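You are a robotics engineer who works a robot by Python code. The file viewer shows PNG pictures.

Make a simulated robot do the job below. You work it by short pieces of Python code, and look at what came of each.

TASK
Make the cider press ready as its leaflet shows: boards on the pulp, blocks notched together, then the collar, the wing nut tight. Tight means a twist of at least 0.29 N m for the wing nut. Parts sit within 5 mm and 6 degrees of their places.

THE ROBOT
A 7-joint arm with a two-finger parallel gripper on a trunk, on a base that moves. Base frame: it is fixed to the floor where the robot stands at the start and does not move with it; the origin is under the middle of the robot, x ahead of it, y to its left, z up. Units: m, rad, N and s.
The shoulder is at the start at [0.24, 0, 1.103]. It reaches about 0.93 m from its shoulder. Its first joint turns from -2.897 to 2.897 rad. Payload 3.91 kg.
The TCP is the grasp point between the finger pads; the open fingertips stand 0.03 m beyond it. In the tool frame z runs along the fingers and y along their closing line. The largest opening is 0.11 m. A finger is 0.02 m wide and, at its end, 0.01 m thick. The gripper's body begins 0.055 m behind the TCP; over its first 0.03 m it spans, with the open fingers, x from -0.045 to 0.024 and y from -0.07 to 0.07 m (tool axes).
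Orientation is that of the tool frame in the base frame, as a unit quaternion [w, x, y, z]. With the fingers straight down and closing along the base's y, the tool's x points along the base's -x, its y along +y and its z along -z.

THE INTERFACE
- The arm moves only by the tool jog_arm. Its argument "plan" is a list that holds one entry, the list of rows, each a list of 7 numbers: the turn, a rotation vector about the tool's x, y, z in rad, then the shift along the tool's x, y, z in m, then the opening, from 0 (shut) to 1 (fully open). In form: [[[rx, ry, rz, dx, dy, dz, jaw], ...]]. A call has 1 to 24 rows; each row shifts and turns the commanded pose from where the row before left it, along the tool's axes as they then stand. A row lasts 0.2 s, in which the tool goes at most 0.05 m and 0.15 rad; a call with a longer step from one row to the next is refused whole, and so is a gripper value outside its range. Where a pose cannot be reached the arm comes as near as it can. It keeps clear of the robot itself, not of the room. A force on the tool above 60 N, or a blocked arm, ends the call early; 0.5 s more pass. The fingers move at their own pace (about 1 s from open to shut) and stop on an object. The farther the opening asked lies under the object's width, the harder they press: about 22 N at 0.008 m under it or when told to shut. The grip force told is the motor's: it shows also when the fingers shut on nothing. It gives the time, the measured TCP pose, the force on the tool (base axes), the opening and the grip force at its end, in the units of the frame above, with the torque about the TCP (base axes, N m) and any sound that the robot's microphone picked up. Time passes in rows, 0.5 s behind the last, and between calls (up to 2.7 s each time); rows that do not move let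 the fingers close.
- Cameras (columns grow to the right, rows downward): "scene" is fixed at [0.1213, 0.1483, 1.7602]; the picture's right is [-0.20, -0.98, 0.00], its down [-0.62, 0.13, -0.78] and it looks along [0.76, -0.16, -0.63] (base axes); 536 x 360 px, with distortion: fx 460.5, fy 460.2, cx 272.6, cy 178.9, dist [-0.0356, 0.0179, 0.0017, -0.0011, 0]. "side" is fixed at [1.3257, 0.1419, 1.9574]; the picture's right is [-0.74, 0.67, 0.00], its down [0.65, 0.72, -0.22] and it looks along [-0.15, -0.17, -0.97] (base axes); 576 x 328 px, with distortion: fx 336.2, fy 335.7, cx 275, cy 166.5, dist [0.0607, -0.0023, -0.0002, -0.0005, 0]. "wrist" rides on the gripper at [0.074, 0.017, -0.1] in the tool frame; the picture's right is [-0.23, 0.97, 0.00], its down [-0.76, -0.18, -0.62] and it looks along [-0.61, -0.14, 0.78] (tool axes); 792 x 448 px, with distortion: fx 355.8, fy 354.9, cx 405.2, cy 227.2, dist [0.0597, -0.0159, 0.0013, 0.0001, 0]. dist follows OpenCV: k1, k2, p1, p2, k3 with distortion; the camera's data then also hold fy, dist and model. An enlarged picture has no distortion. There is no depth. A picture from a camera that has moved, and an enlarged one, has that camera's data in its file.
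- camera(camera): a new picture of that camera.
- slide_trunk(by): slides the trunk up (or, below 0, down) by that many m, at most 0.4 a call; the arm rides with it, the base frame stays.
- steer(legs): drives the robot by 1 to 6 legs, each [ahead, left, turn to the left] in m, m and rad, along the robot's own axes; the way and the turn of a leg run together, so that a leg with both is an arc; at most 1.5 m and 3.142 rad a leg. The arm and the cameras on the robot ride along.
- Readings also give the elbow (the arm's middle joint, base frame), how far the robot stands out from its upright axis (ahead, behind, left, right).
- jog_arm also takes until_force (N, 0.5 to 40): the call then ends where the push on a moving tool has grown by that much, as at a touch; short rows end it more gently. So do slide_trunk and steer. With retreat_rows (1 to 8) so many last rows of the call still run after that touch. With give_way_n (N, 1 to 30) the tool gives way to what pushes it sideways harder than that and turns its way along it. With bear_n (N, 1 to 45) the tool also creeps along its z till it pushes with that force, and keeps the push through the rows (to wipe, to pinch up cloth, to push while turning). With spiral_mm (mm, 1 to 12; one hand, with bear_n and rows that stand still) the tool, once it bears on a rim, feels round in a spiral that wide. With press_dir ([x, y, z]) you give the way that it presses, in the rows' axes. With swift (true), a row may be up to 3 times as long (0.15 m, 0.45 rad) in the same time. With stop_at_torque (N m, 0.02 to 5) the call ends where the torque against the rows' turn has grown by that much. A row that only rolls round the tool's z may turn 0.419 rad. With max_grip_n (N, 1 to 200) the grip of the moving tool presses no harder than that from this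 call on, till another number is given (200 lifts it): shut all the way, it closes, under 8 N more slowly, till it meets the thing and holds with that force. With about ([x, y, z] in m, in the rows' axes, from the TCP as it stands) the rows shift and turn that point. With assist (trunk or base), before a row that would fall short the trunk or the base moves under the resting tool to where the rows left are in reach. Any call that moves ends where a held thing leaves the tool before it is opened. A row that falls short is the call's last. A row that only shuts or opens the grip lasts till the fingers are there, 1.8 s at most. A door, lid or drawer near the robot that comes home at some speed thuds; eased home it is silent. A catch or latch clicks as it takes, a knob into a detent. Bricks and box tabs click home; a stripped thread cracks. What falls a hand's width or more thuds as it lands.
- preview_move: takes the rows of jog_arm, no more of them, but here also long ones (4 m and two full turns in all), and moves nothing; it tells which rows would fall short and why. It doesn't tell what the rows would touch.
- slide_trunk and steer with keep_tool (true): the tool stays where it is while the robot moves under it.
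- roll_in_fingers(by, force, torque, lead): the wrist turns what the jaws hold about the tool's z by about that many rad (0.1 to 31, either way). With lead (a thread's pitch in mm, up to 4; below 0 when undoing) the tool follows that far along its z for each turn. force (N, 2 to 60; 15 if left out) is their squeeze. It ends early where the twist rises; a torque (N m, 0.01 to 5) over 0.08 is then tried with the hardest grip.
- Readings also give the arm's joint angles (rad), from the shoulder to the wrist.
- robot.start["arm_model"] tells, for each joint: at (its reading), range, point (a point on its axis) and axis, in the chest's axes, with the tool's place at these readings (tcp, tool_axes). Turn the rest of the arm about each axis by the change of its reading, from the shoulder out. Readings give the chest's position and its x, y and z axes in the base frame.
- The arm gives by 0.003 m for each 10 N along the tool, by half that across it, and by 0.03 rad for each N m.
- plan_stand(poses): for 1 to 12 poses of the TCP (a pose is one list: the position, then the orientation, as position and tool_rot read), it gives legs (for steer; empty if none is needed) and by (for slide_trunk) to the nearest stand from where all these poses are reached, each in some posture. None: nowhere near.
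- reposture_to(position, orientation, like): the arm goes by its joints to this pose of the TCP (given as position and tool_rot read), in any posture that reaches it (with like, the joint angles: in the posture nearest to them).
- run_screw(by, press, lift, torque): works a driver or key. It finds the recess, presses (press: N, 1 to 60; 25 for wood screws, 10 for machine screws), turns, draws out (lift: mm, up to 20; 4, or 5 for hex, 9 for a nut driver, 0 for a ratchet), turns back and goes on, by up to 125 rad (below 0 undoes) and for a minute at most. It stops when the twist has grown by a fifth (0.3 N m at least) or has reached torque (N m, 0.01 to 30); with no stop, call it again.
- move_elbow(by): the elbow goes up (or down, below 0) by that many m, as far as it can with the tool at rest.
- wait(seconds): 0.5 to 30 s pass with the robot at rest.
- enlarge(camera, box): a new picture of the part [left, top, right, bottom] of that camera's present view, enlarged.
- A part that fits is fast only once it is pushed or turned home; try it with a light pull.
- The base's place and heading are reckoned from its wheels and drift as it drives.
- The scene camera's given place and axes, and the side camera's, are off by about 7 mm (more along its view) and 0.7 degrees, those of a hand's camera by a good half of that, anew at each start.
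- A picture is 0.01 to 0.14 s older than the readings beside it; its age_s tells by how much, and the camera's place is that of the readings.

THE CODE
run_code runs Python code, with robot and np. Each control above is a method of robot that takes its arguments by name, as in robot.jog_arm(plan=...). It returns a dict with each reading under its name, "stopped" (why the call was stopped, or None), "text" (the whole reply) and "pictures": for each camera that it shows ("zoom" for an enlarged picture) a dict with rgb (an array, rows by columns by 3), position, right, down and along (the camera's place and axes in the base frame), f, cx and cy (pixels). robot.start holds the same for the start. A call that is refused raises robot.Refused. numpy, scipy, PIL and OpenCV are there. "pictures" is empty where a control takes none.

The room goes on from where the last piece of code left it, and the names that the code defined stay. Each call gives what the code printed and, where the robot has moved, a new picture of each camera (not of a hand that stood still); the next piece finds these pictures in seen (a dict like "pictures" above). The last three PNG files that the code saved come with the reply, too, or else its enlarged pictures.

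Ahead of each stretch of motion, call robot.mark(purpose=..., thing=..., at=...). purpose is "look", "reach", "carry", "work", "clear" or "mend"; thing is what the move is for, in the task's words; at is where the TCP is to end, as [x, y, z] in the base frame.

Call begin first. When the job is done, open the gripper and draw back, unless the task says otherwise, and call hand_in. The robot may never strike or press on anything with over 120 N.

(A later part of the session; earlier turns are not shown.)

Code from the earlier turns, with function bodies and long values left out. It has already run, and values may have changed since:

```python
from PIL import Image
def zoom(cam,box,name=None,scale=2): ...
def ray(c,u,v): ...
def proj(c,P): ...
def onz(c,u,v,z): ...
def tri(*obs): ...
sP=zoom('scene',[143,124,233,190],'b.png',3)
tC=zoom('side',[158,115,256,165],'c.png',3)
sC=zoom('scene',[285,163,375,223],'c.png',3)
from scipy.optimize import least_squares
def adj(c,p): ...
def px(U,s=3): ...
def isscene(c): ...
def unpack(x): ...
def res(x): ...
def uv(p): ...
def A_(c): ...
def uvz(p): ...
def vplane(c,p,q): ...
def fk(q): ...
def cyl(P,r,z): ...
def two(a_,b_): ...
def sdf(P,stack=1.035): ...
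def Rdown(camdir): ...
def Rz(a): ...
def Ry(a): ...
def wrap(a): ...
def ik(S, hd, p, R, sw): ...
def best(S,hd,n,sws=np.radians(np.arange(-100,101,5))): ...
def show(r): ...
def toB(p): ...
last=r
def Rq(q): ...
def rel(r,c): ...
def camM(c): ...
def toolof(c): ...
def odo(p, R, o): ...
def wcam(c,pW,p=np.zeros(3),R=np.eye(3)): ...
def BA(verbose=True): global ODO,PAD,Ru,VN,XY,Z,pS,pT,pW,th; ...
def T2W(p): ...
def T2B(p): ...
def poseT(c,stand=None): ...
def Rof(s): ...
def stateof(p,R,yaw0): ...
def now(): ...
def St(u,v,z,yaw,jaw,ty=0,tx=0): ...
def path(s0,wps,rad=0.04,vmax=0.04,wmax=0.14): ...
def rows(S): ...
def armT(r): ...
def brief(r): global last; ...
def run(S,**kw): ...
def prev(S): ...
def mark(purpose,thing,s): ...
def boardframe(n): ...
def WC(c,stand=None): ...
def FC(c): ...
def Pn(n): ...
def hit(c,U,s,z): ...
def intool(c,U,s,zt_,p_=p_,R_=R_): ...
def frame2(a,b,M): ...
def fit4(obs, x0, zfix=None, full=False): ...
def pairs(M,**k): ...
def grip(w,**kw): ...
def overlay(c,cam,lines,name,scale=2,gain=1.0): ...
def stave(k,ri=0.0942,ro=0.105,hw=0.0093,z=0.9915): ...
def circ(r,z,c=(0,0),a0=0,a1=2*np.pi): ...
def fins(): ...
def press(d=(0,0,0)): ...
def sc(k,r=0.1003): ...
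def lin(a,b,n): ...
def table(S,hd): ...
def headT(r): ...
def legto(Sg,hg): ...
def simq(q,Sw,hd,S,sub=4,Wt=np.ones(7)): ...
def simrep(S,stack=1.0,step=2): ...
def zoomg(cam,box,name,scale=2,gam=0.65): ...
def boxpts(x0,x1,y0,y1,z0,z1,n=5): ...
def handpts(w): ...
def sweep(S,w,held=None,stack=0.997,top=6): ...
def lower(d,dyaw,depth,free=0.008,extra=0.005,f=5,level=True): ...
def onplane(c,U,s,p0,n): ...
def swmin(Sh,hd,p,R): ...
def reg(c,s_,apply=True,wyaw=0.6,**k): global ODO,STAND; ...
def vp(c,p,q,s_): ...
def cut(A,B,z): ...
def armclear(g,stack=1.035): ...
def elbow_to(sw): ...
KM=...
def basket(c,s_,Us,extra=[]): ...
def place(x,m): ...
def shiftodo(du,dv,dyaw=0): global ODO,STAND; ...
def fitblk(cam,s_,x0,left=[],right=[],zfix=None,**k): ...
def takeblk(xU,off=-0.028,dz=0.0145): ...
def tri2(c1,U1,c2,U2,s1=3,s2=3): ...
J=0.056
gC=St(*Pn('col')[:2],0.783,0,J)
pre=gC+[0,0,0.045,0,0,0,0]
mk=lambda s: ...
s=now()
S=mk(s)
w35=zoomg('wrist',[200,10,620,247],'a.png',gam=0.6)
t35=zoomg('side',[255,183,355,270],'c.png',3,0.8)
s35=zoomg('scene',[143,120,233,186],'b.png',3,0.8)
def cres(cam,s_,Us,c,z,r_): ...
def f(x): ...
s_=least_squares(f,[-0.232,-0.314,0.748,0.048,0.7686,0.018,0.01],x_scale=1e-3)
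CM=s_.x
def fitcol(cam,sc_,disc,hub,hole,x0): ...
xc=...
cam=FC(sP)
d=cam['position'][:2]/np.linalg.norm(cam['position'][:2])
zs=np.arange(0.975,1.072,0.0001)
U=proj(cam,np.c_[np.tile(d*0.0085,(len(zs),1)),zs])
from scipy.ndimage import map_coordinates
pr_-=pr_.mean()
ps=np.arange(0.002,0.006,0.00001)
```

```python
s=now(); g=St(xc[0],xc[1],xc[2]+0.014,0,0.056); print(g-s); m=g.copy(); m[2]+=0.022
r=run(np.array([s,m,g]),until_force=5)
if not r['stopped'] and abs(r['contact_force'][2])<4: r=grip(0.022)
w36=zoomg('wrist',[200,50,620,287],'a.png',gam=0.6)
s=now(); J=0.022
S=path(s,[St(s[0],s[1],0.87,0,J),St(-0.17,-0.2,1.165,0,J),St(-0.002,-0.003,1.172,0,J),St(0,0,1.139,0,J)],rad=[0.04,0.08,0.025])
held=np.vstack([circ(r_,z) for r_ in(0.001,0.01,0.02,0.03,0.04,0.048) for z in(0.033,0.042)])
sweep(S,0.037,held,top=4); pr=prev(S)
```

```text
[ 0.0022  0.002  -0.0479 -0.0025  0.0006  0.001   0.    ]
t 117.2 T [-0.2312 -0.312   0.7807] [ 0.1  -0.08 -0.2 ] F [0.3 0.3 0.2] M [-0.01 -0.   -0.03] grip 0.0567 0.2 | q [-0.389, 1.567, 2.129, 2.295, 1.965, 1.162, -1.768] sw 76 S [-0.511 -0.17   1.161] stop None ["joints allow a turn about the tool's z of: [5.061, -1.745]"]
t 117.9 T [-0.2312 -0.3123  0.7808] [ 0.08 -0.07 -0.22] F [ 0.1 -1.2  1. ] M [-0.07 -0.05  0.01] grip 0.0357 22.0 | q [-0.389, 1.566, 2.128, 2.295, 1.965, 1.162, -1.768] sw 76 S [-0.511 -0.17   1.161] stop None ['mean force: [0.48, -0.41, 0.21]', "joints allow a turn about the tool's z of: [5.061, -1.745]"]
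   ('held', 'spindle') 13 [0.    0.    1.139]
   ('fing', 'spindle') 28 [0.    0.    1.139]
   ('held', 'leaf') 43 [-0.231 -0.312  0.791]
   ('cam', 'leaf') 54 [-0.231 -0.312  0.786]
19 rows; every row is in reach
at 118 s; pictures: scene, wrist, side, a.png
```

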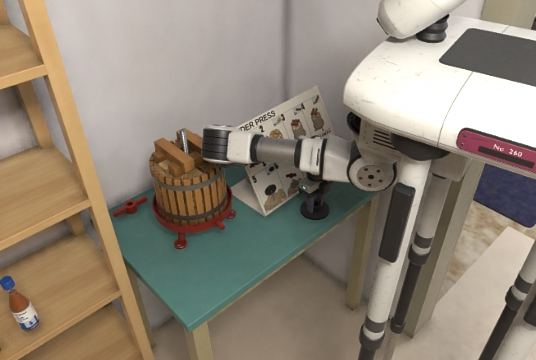

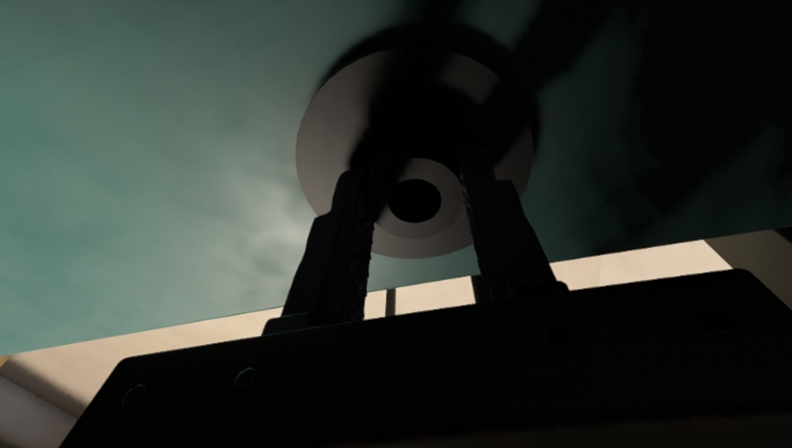

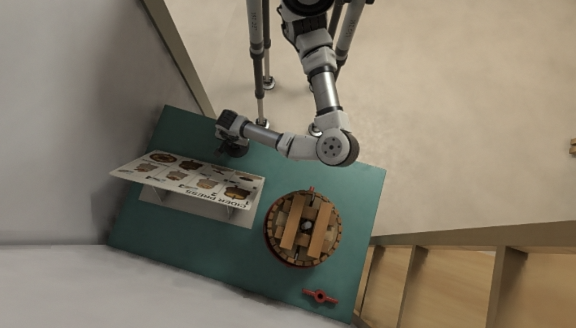

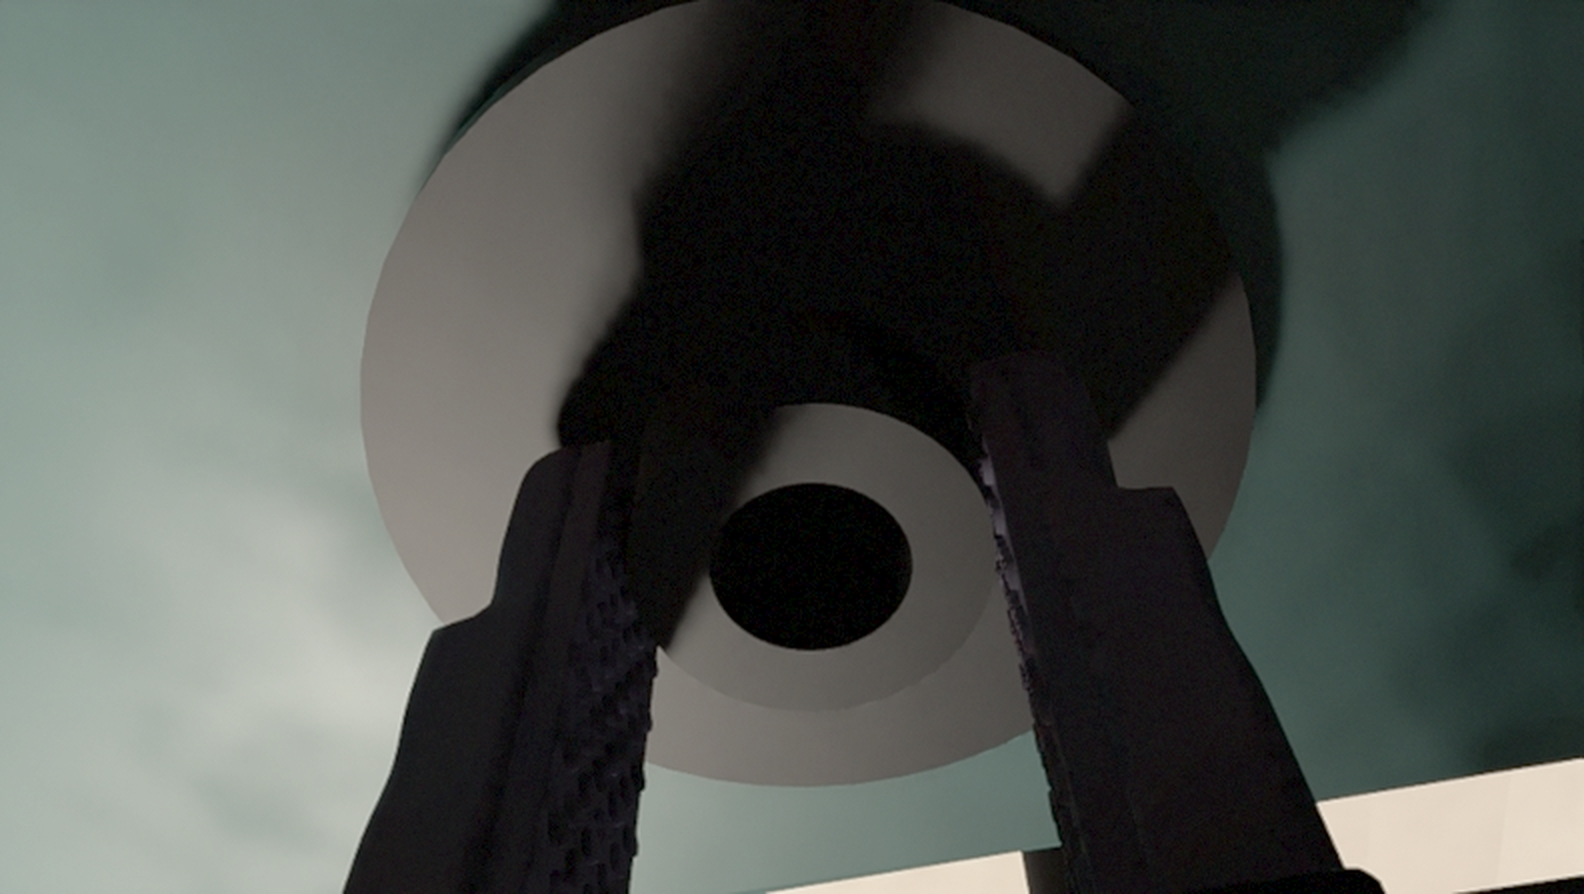

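```python
mark('carry','collar',St(0,0,1.076,0,J))
r=run(S)
w37=zoomg('wrist',[130,0,700,322],'a.png',gam=0.7)
t37=zoomg('side',[255,183,355,270],'c.png',3,0.7)
s37=zoomg('scene',[140,95,230,175],'b.png',3,0.8)
```

```text
t 122.1 T [ 0.0025 -0.0028  1.1412] [0.04 0.32 0.2 ] F [ 0.7 -0.6 -4.9] M [-0.02 -0.03  0.04] grip 0.0357 21.9 | q [-0.881, 1.831, 1.358, 1.522, 1.319, 1.785, -0.475] sw 88 S [-0.51 -0.17  1.16] stop None ["joints allow a turn about the tool's z of: [3.491, -2.618]"]
at 122 s; pictures: scene, wrist, side, a.png, c.png, b.png
```

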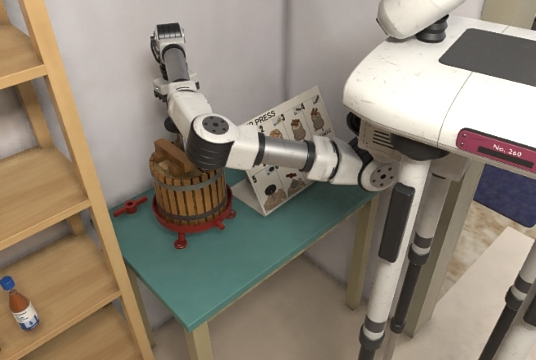

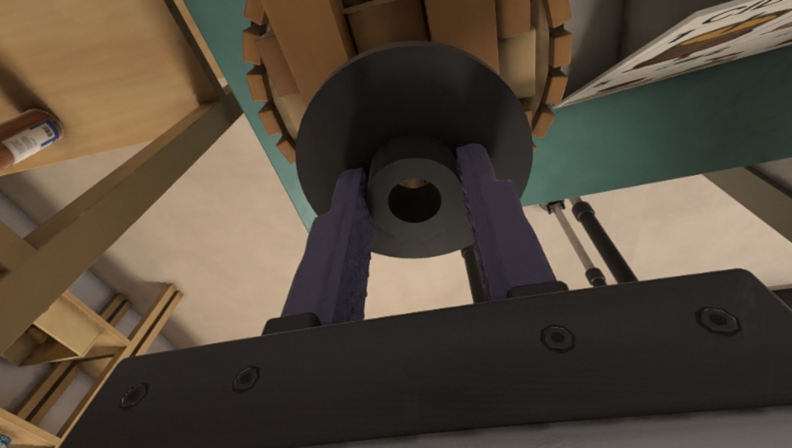

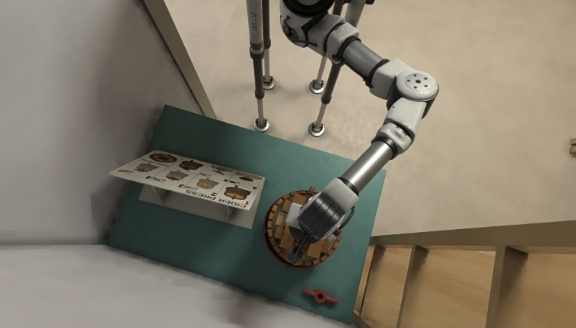

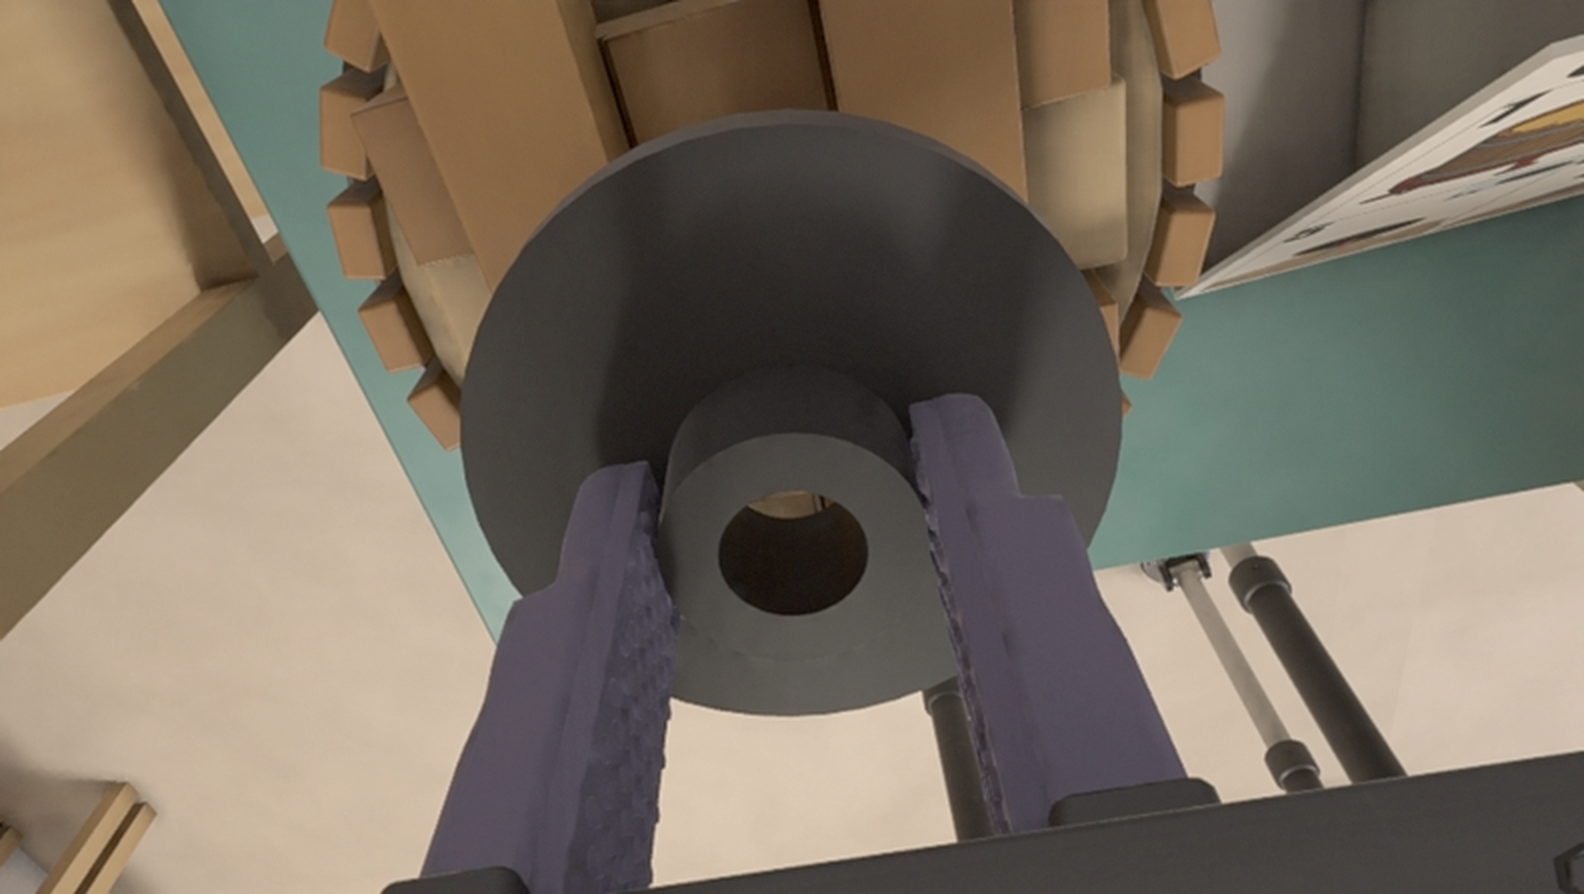

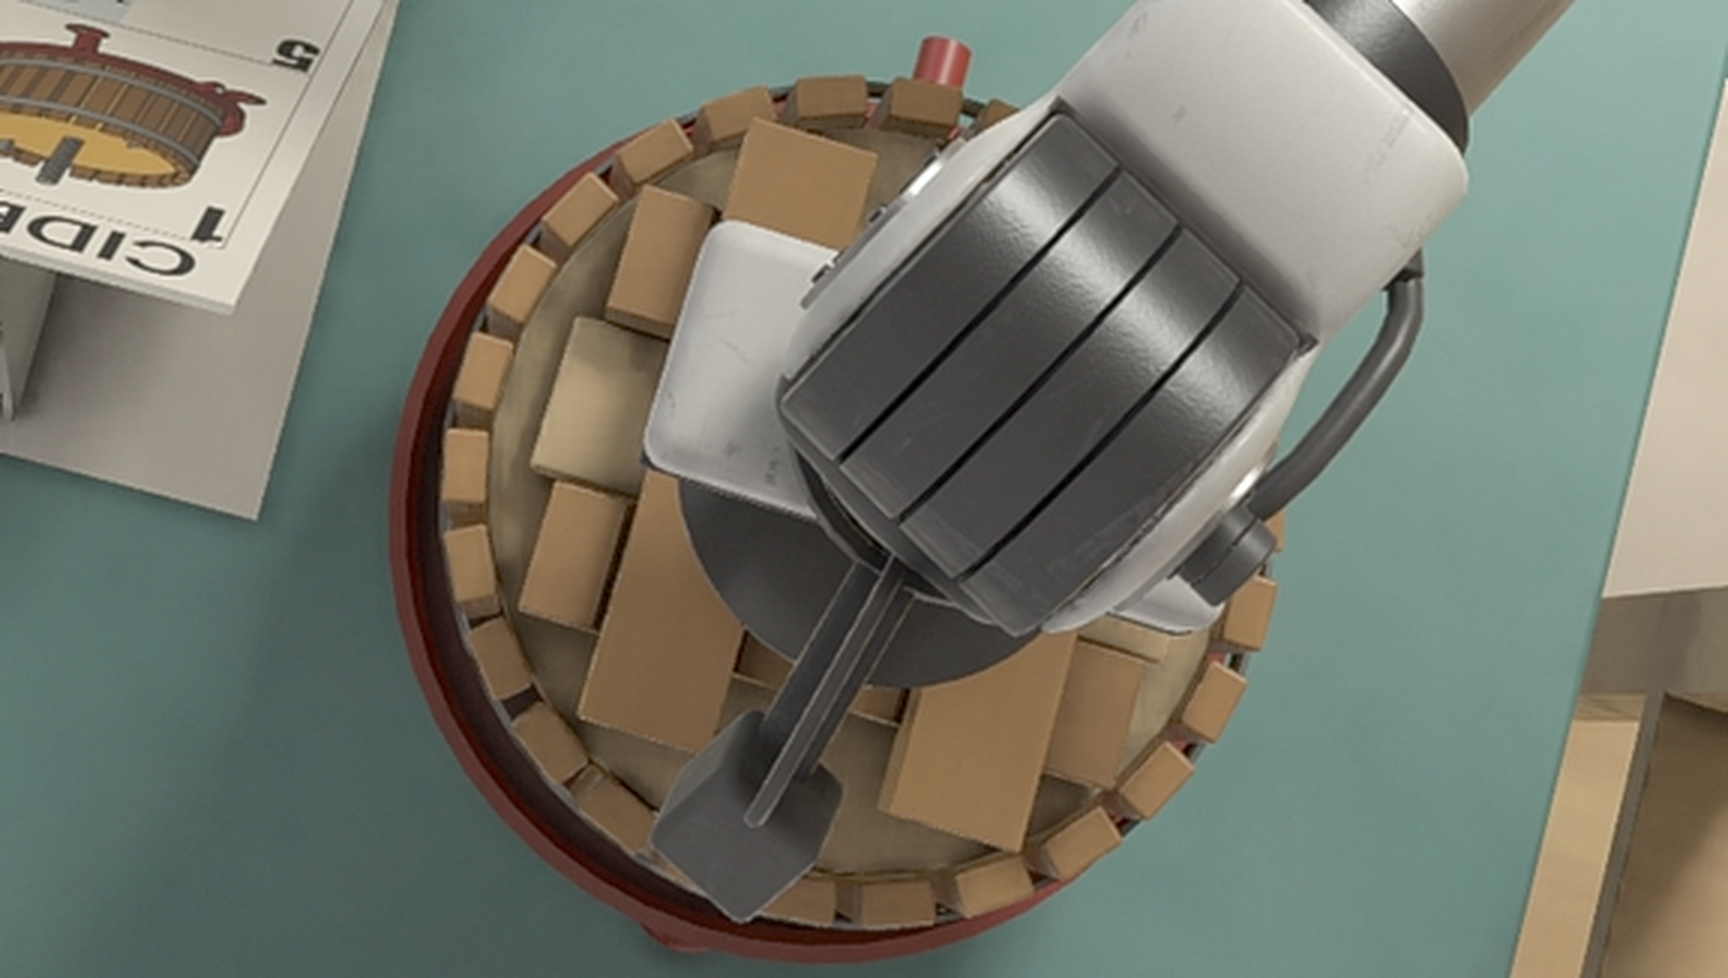

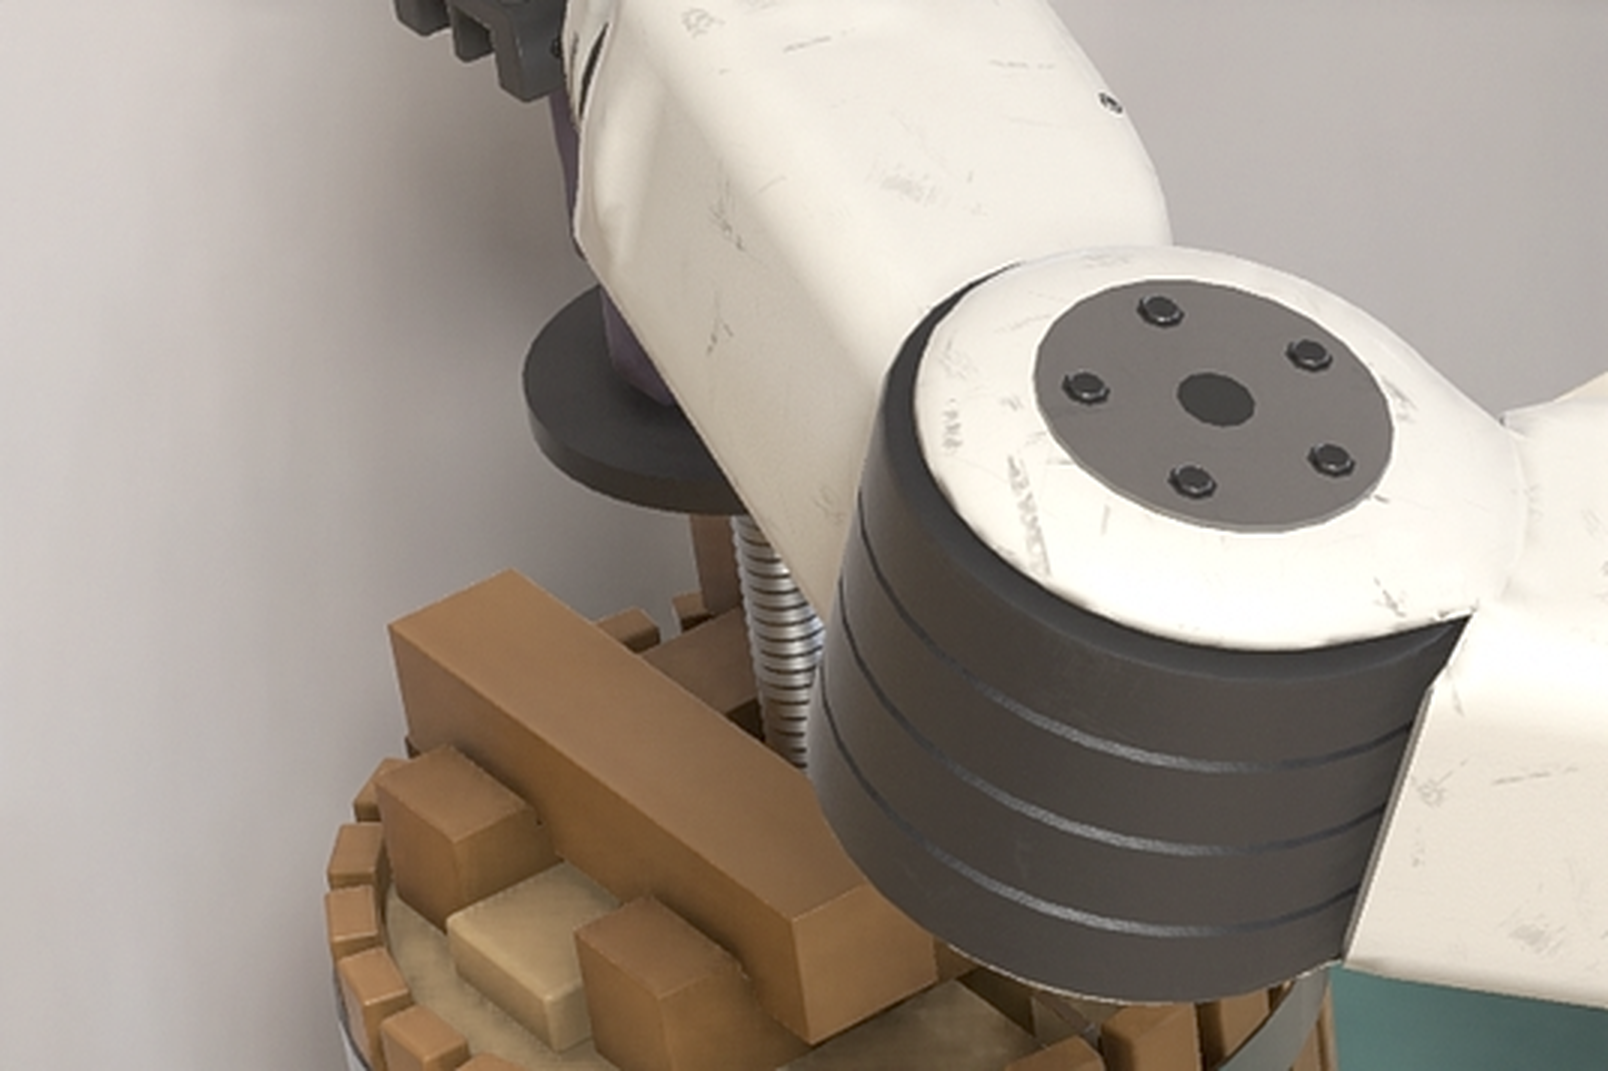

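```python
import inspect
print(CM, now())
```

```text
[-0.2322 -0.314   0.7486  0.0481  0.7687  0.0182  0.0099] [ 0.0025 -0.0028  1.1412  0.0006  0.0056  0.0035  0.022 ]
at 122 s; pictures: none, as the robot has not moved
```

```python
cam=WC(w37)
x=fitcol(cam,2,[(460,440),(1122,425),(790,123),(792,716)],[],[(718,553),(868,551),(793,490),(793,615)],[0,0,1.126]) if False else None
for nm,c,pts in [('side',t37,[(679,484),(700,568),(745,627),(795,664),(900,688),(975,673),(1035,638)])]:
    cm=FC(c)
    for z in (1.104,1.106,1.108):
        s=least_squares(lambda x: cres(cm,3,pts,x,z,CM[3]),[0,0],x_scale=1e-3); print(nm,z,s.x,s.fun.std())
print(basket(w37,2,[(1200,135),(1182,245),(1151,338),(358,239),(388,339)]))
def sv(z,name,scale,gam=0.65):
    im=Image.fromarray((255*(z['rgb']/255.)**gam).astype(np.uint8)); im.resize((im.width*scale,im.height*scale),Image.LANCZOS).save(name)
sv(w37,'a.png',2); sv(t37,'b.png',3); sv(s37,'c.png',3)
```

```text
side 1.104 [ 0.0021 -0.0031] 0.2238686020914625
side 1.106 [ 0.0021 -0.0033] 0.23663994343772513
side 1.108 [ 0.0021 -0.0034] 0.2518217594136255
fit [0.0016 0.0016 0.9899] [0.6] rms 0.97
[0.0016 0.0016 0.9899 0.0105]
at 122 s; pictures: a.png, b.png, c.png
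```

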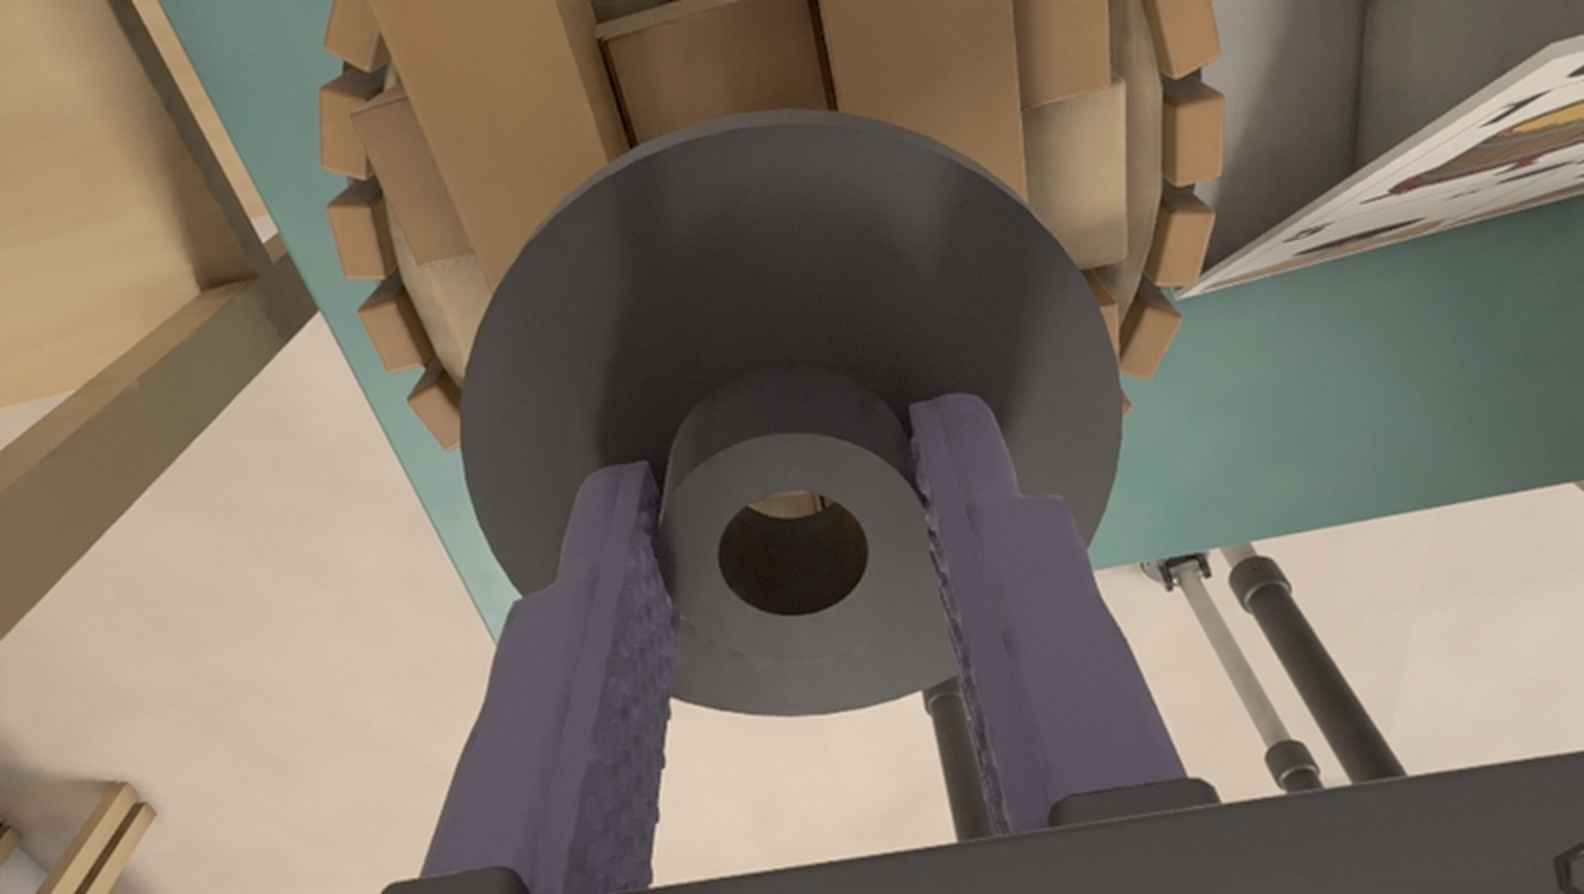

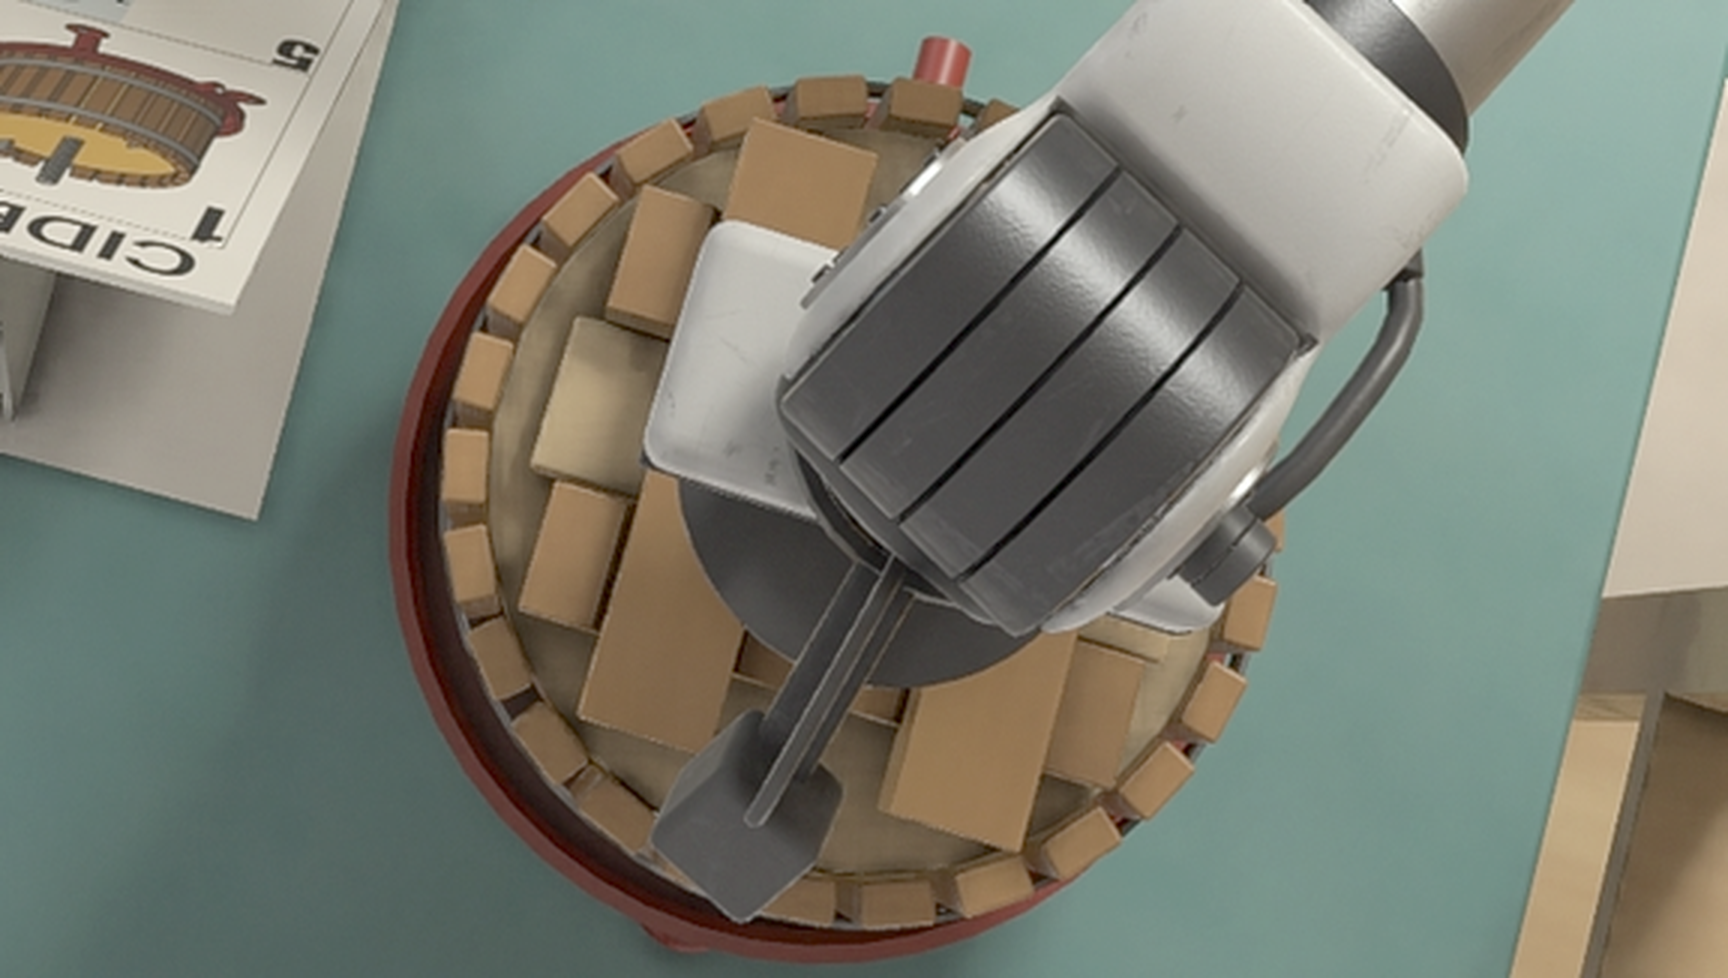

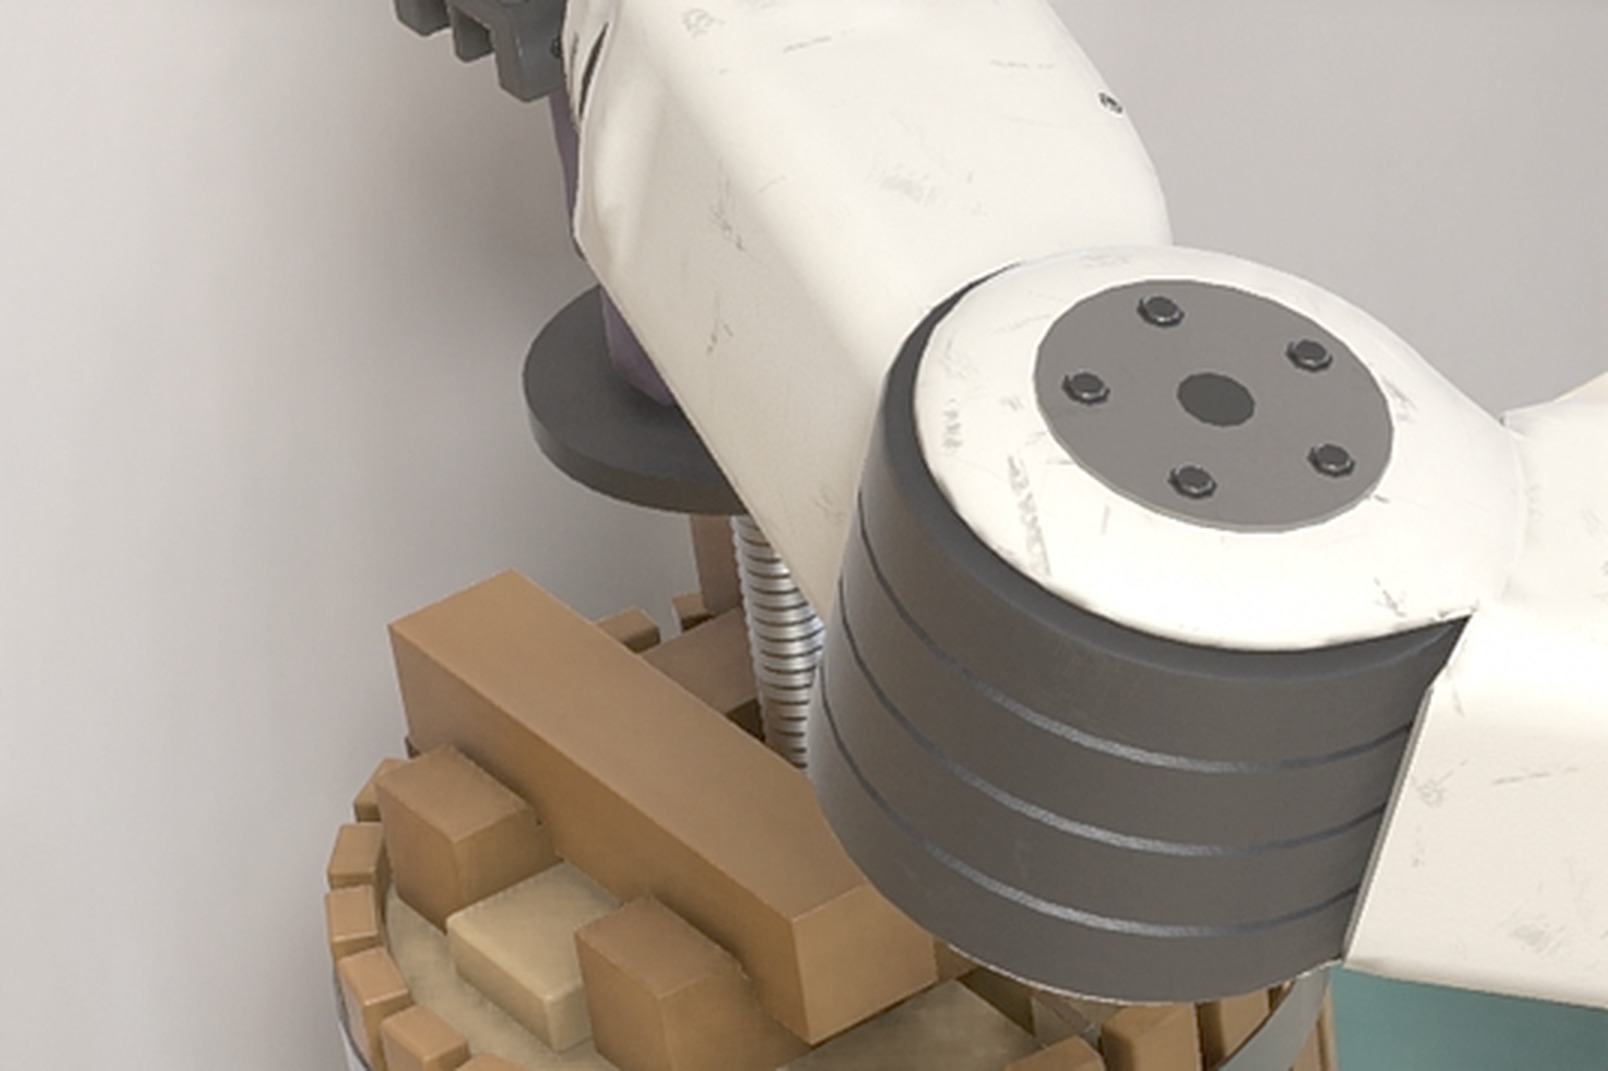

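```python
x=fitcol(cam,2,[(460,440),(1122,425),(790,123),(792,716)],[(795,432)],[(718,553),(868,551),(793,490),(793,615)],[0,0,1.126])
cm=FC(s37)
s=least_squares(lambda x: cres(cm,3,[(522,378),(597,287)],x,1.1062,CM[3])+cres(cm,3,[(735,516)],x,1.0985,CM[3]),[0,0],x_scale=1e-3); print(s.x,s.fun)
print(Pn('sp'), last['text'])
```

```text
collar [ 0.0026 -0.0026  1.1275] 0.1204474564967083
[ 0.0043 -0.0041] [-0.0047  0.0059  0.0043]
[0.     0.     1.0826] time_s: 122.1
position: [1.2273, 0.1651, 1.1413]
tool_rot: [-0.001, 0.966, 0.258, 0.002]
contact_force: [0.9, -0.2, -4.9]
ft_torque: [0.0, -0.03, 0.04]
grip_width: 0.0357
finger_force: 21.9
joint angles: [-0.881, 1.831, 1.358, 1.522, 1.319, 1.785, -0.475]
elbow: [0.8803, 0.1186, 1.261]
joints allow a turn about the tool's z of: [3.491, -2.618]
trunk travel left (down, up): [-0.676, 0.007]
robot x, y, heading: [0.6831, -0.3907, 0.745]
stands out: [0.872, 0.34, 0.34, 0.34]
chest position: [0.7902, -0.3007, 1.1603]
chest axes: [[0.7362, 0.6768, -0.0005], [-0.6768, 0.7362, 0.0], [0.0004, 0.0003, 1.0]]
at 122 s; pictures: none, as the robot has not moved
```

```python
mark('carry','collar',St(0,0,1.076,0,0.022))
r=lower([-0.002,0.0036],0,0.065,free=0.006,f=6)
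print(r['text'])
t38=zoomg('side',[255,183,355,270],'a.png',2); s38=zoomg('scene',[143,120,233,186],'b.png',2); w38=zoomg('wrist',[130,0,680,311],'c.png',2)
```

```text
t 125.7 T [ 0.0003 -0.0009  1.0812] [ 0.03 -0.11 -0.19] F [ 2.9  1.4 -4.8] M [ 0.04 -0.03 -0.01] grip 0.0356 22.0 | q [-0.911, 1.752, 1.426, 1.599, 1.379, 1.707, -0.49] sw 88 S [-0.51  -0.169  1.16 ] stop stopped in row 15: the force on the tool changed by as much as was asked; the commanded pose now lies on the row's line, as far along as the tool got ["joints allow a turn about the tool's z of: [3.491, -2.618]", "stopped in row 15: the force on the tool changed by as much as was asked; the commanded pose now lies on the row's line, as far along as the tool got"]
time_s: 125.7
position: [1.2236, 0.1682, 1.0801]
tool_rot: [0.002, 0.966, 0.257, 0.0]
contact_force: [1.8, 2.7, -4.8]
ft_torque: [0.05, -0.01, -0.01]
grip_width: 0.0356
finger_force: 22.0
joint angles: [-0.911, 1.752, 1.426, 1.599, 1.379, 1.707, -0.49]
elbow: [0.868, 0.1218, 1.23]
joints allow a turn about the tool's z of: [3.491, -2.618]
trunk travel left (down, up): [-0.675, 0.007]
robot x, y, heading: [0.6831, -0.3907, 0.745]
stands out: [0.871, 0.34, 0.34, 0.34]
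chest position: [0.7902, -0.3005, 1.1603]
chest axes: [[0.7361, 0.6768, -0.0007], [-0.6768, 0.7361, -0.0001], [0.0005, 0.0005, 1.0]]
stopped in row 15: the force on the tool changed by as much as was asked; the commanded pose now lies on the row's line, as far along as the tool got
at 126 s; pictures: scene, wrist, side, a.png, b.png, c.png
```

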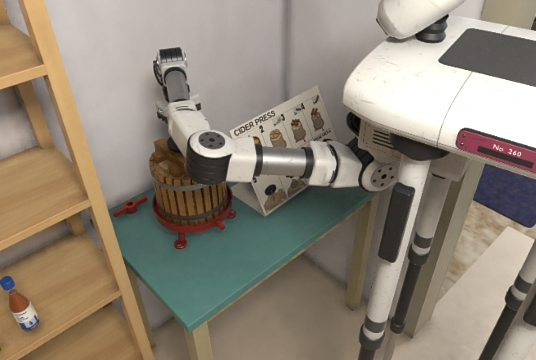

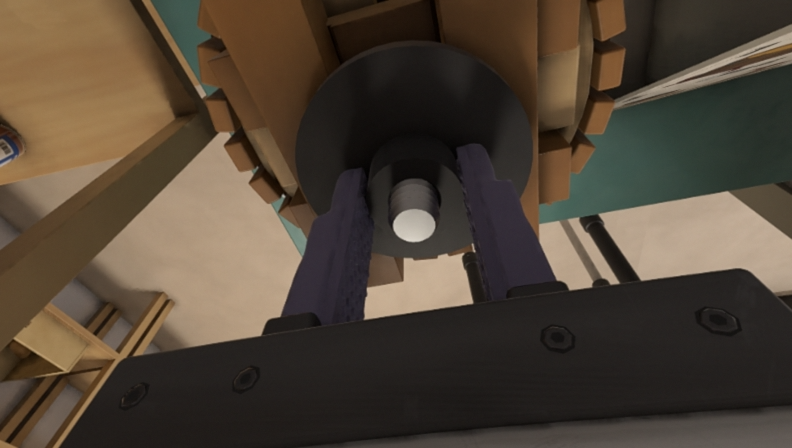

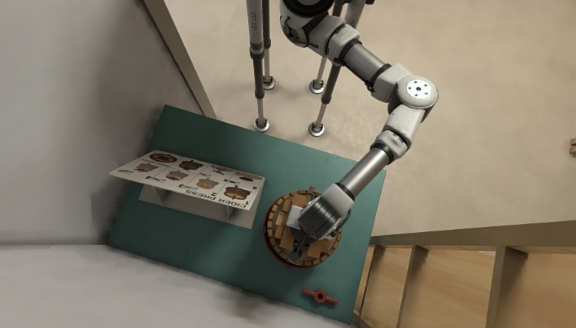

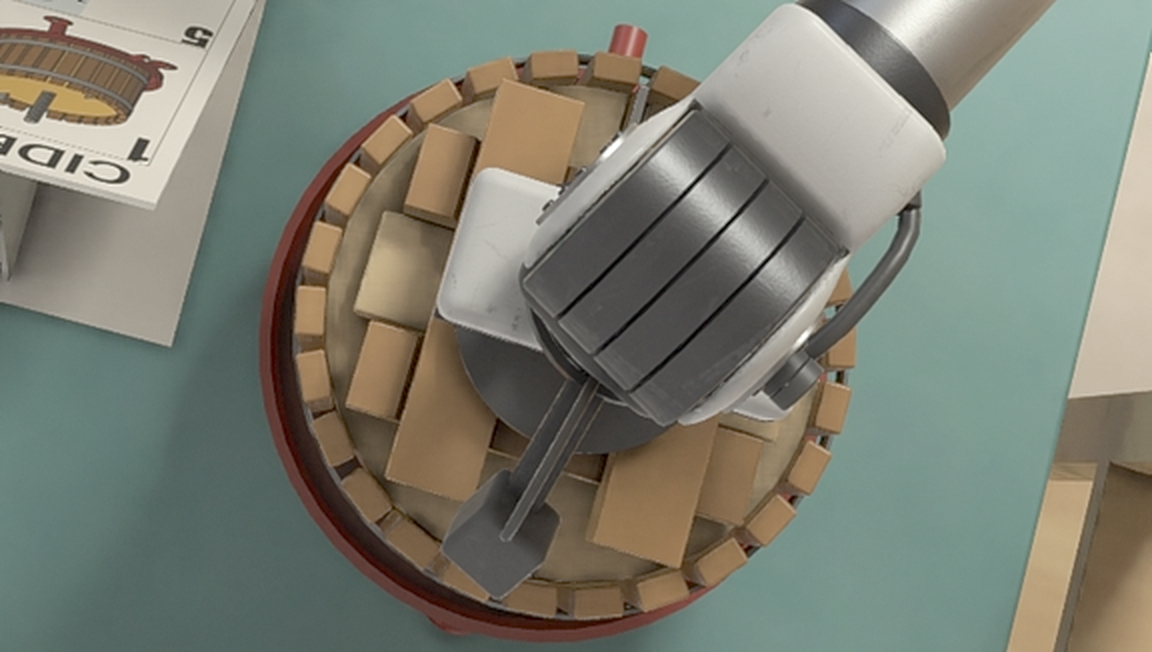

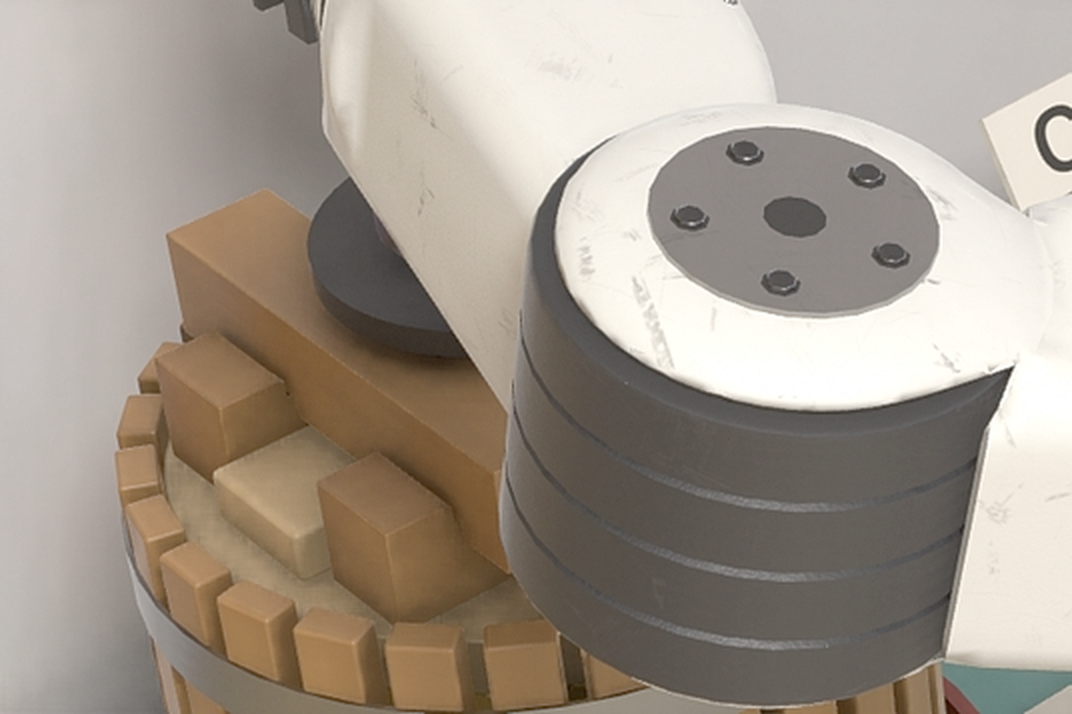

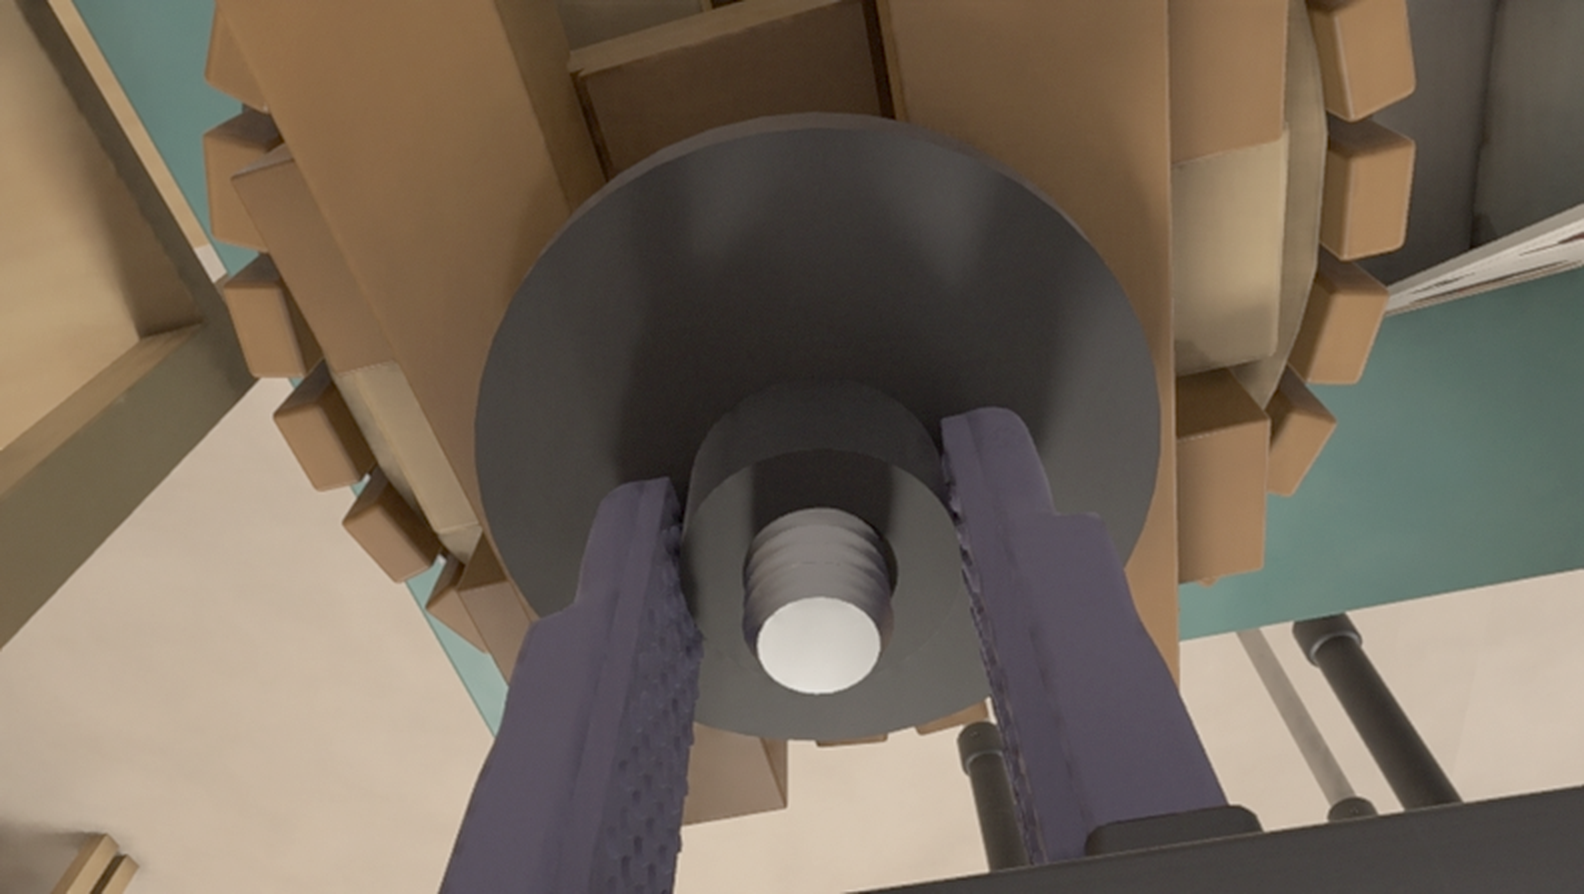

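```python
s=now(); print(s)
g=s+[0.0005,0.0006,-0.002,0,0,0,0]; g2=g+[0,0,-0.008,0,0,0,0]
r=run(np.vstack([lin(s,g,1),lin(g,g2,5)[1:]]),until_force=6)
print(r['position'])
s39=zoomg('scene',[143,120,233,186],'b.png',2); w39=zoomg('wrist',[130,0,680,311],'c.png',2)
```

```text
[ 0.0003 -0.0009  1.0812  0.0005 -0.0019 -0.0033  0.022 ]
t 127.3 T [-0.0002  0.0016  1.0755] [ 0.13 -0.08 -0.24] F [-0.1  0.9 -4.7] M [ 0.03 -0.02 -0.02] grip 0.0356 22.3 | q [-0.913, 1.747, 1.433, 1.599, 1.384, 1.702, -0.489] sw 88 S [-0.511 -0.17   1.16 ] stop stopped in row 5: the force on the tool changed by as much as was asked; the commanded pose now lies on the row's line, as far along as the tool got ["joints allow a turn about the tool's z of: [3.491, -2.618]", "stopped in row 5: the force on the tool changed by as much as was asked; the commanded pose now lies on the row's line, as far along as the tool got"]
[1.222, 0.1687, 1.0759]
at 127 s; pictures: scene, wrist, side, b.png, c.png
```

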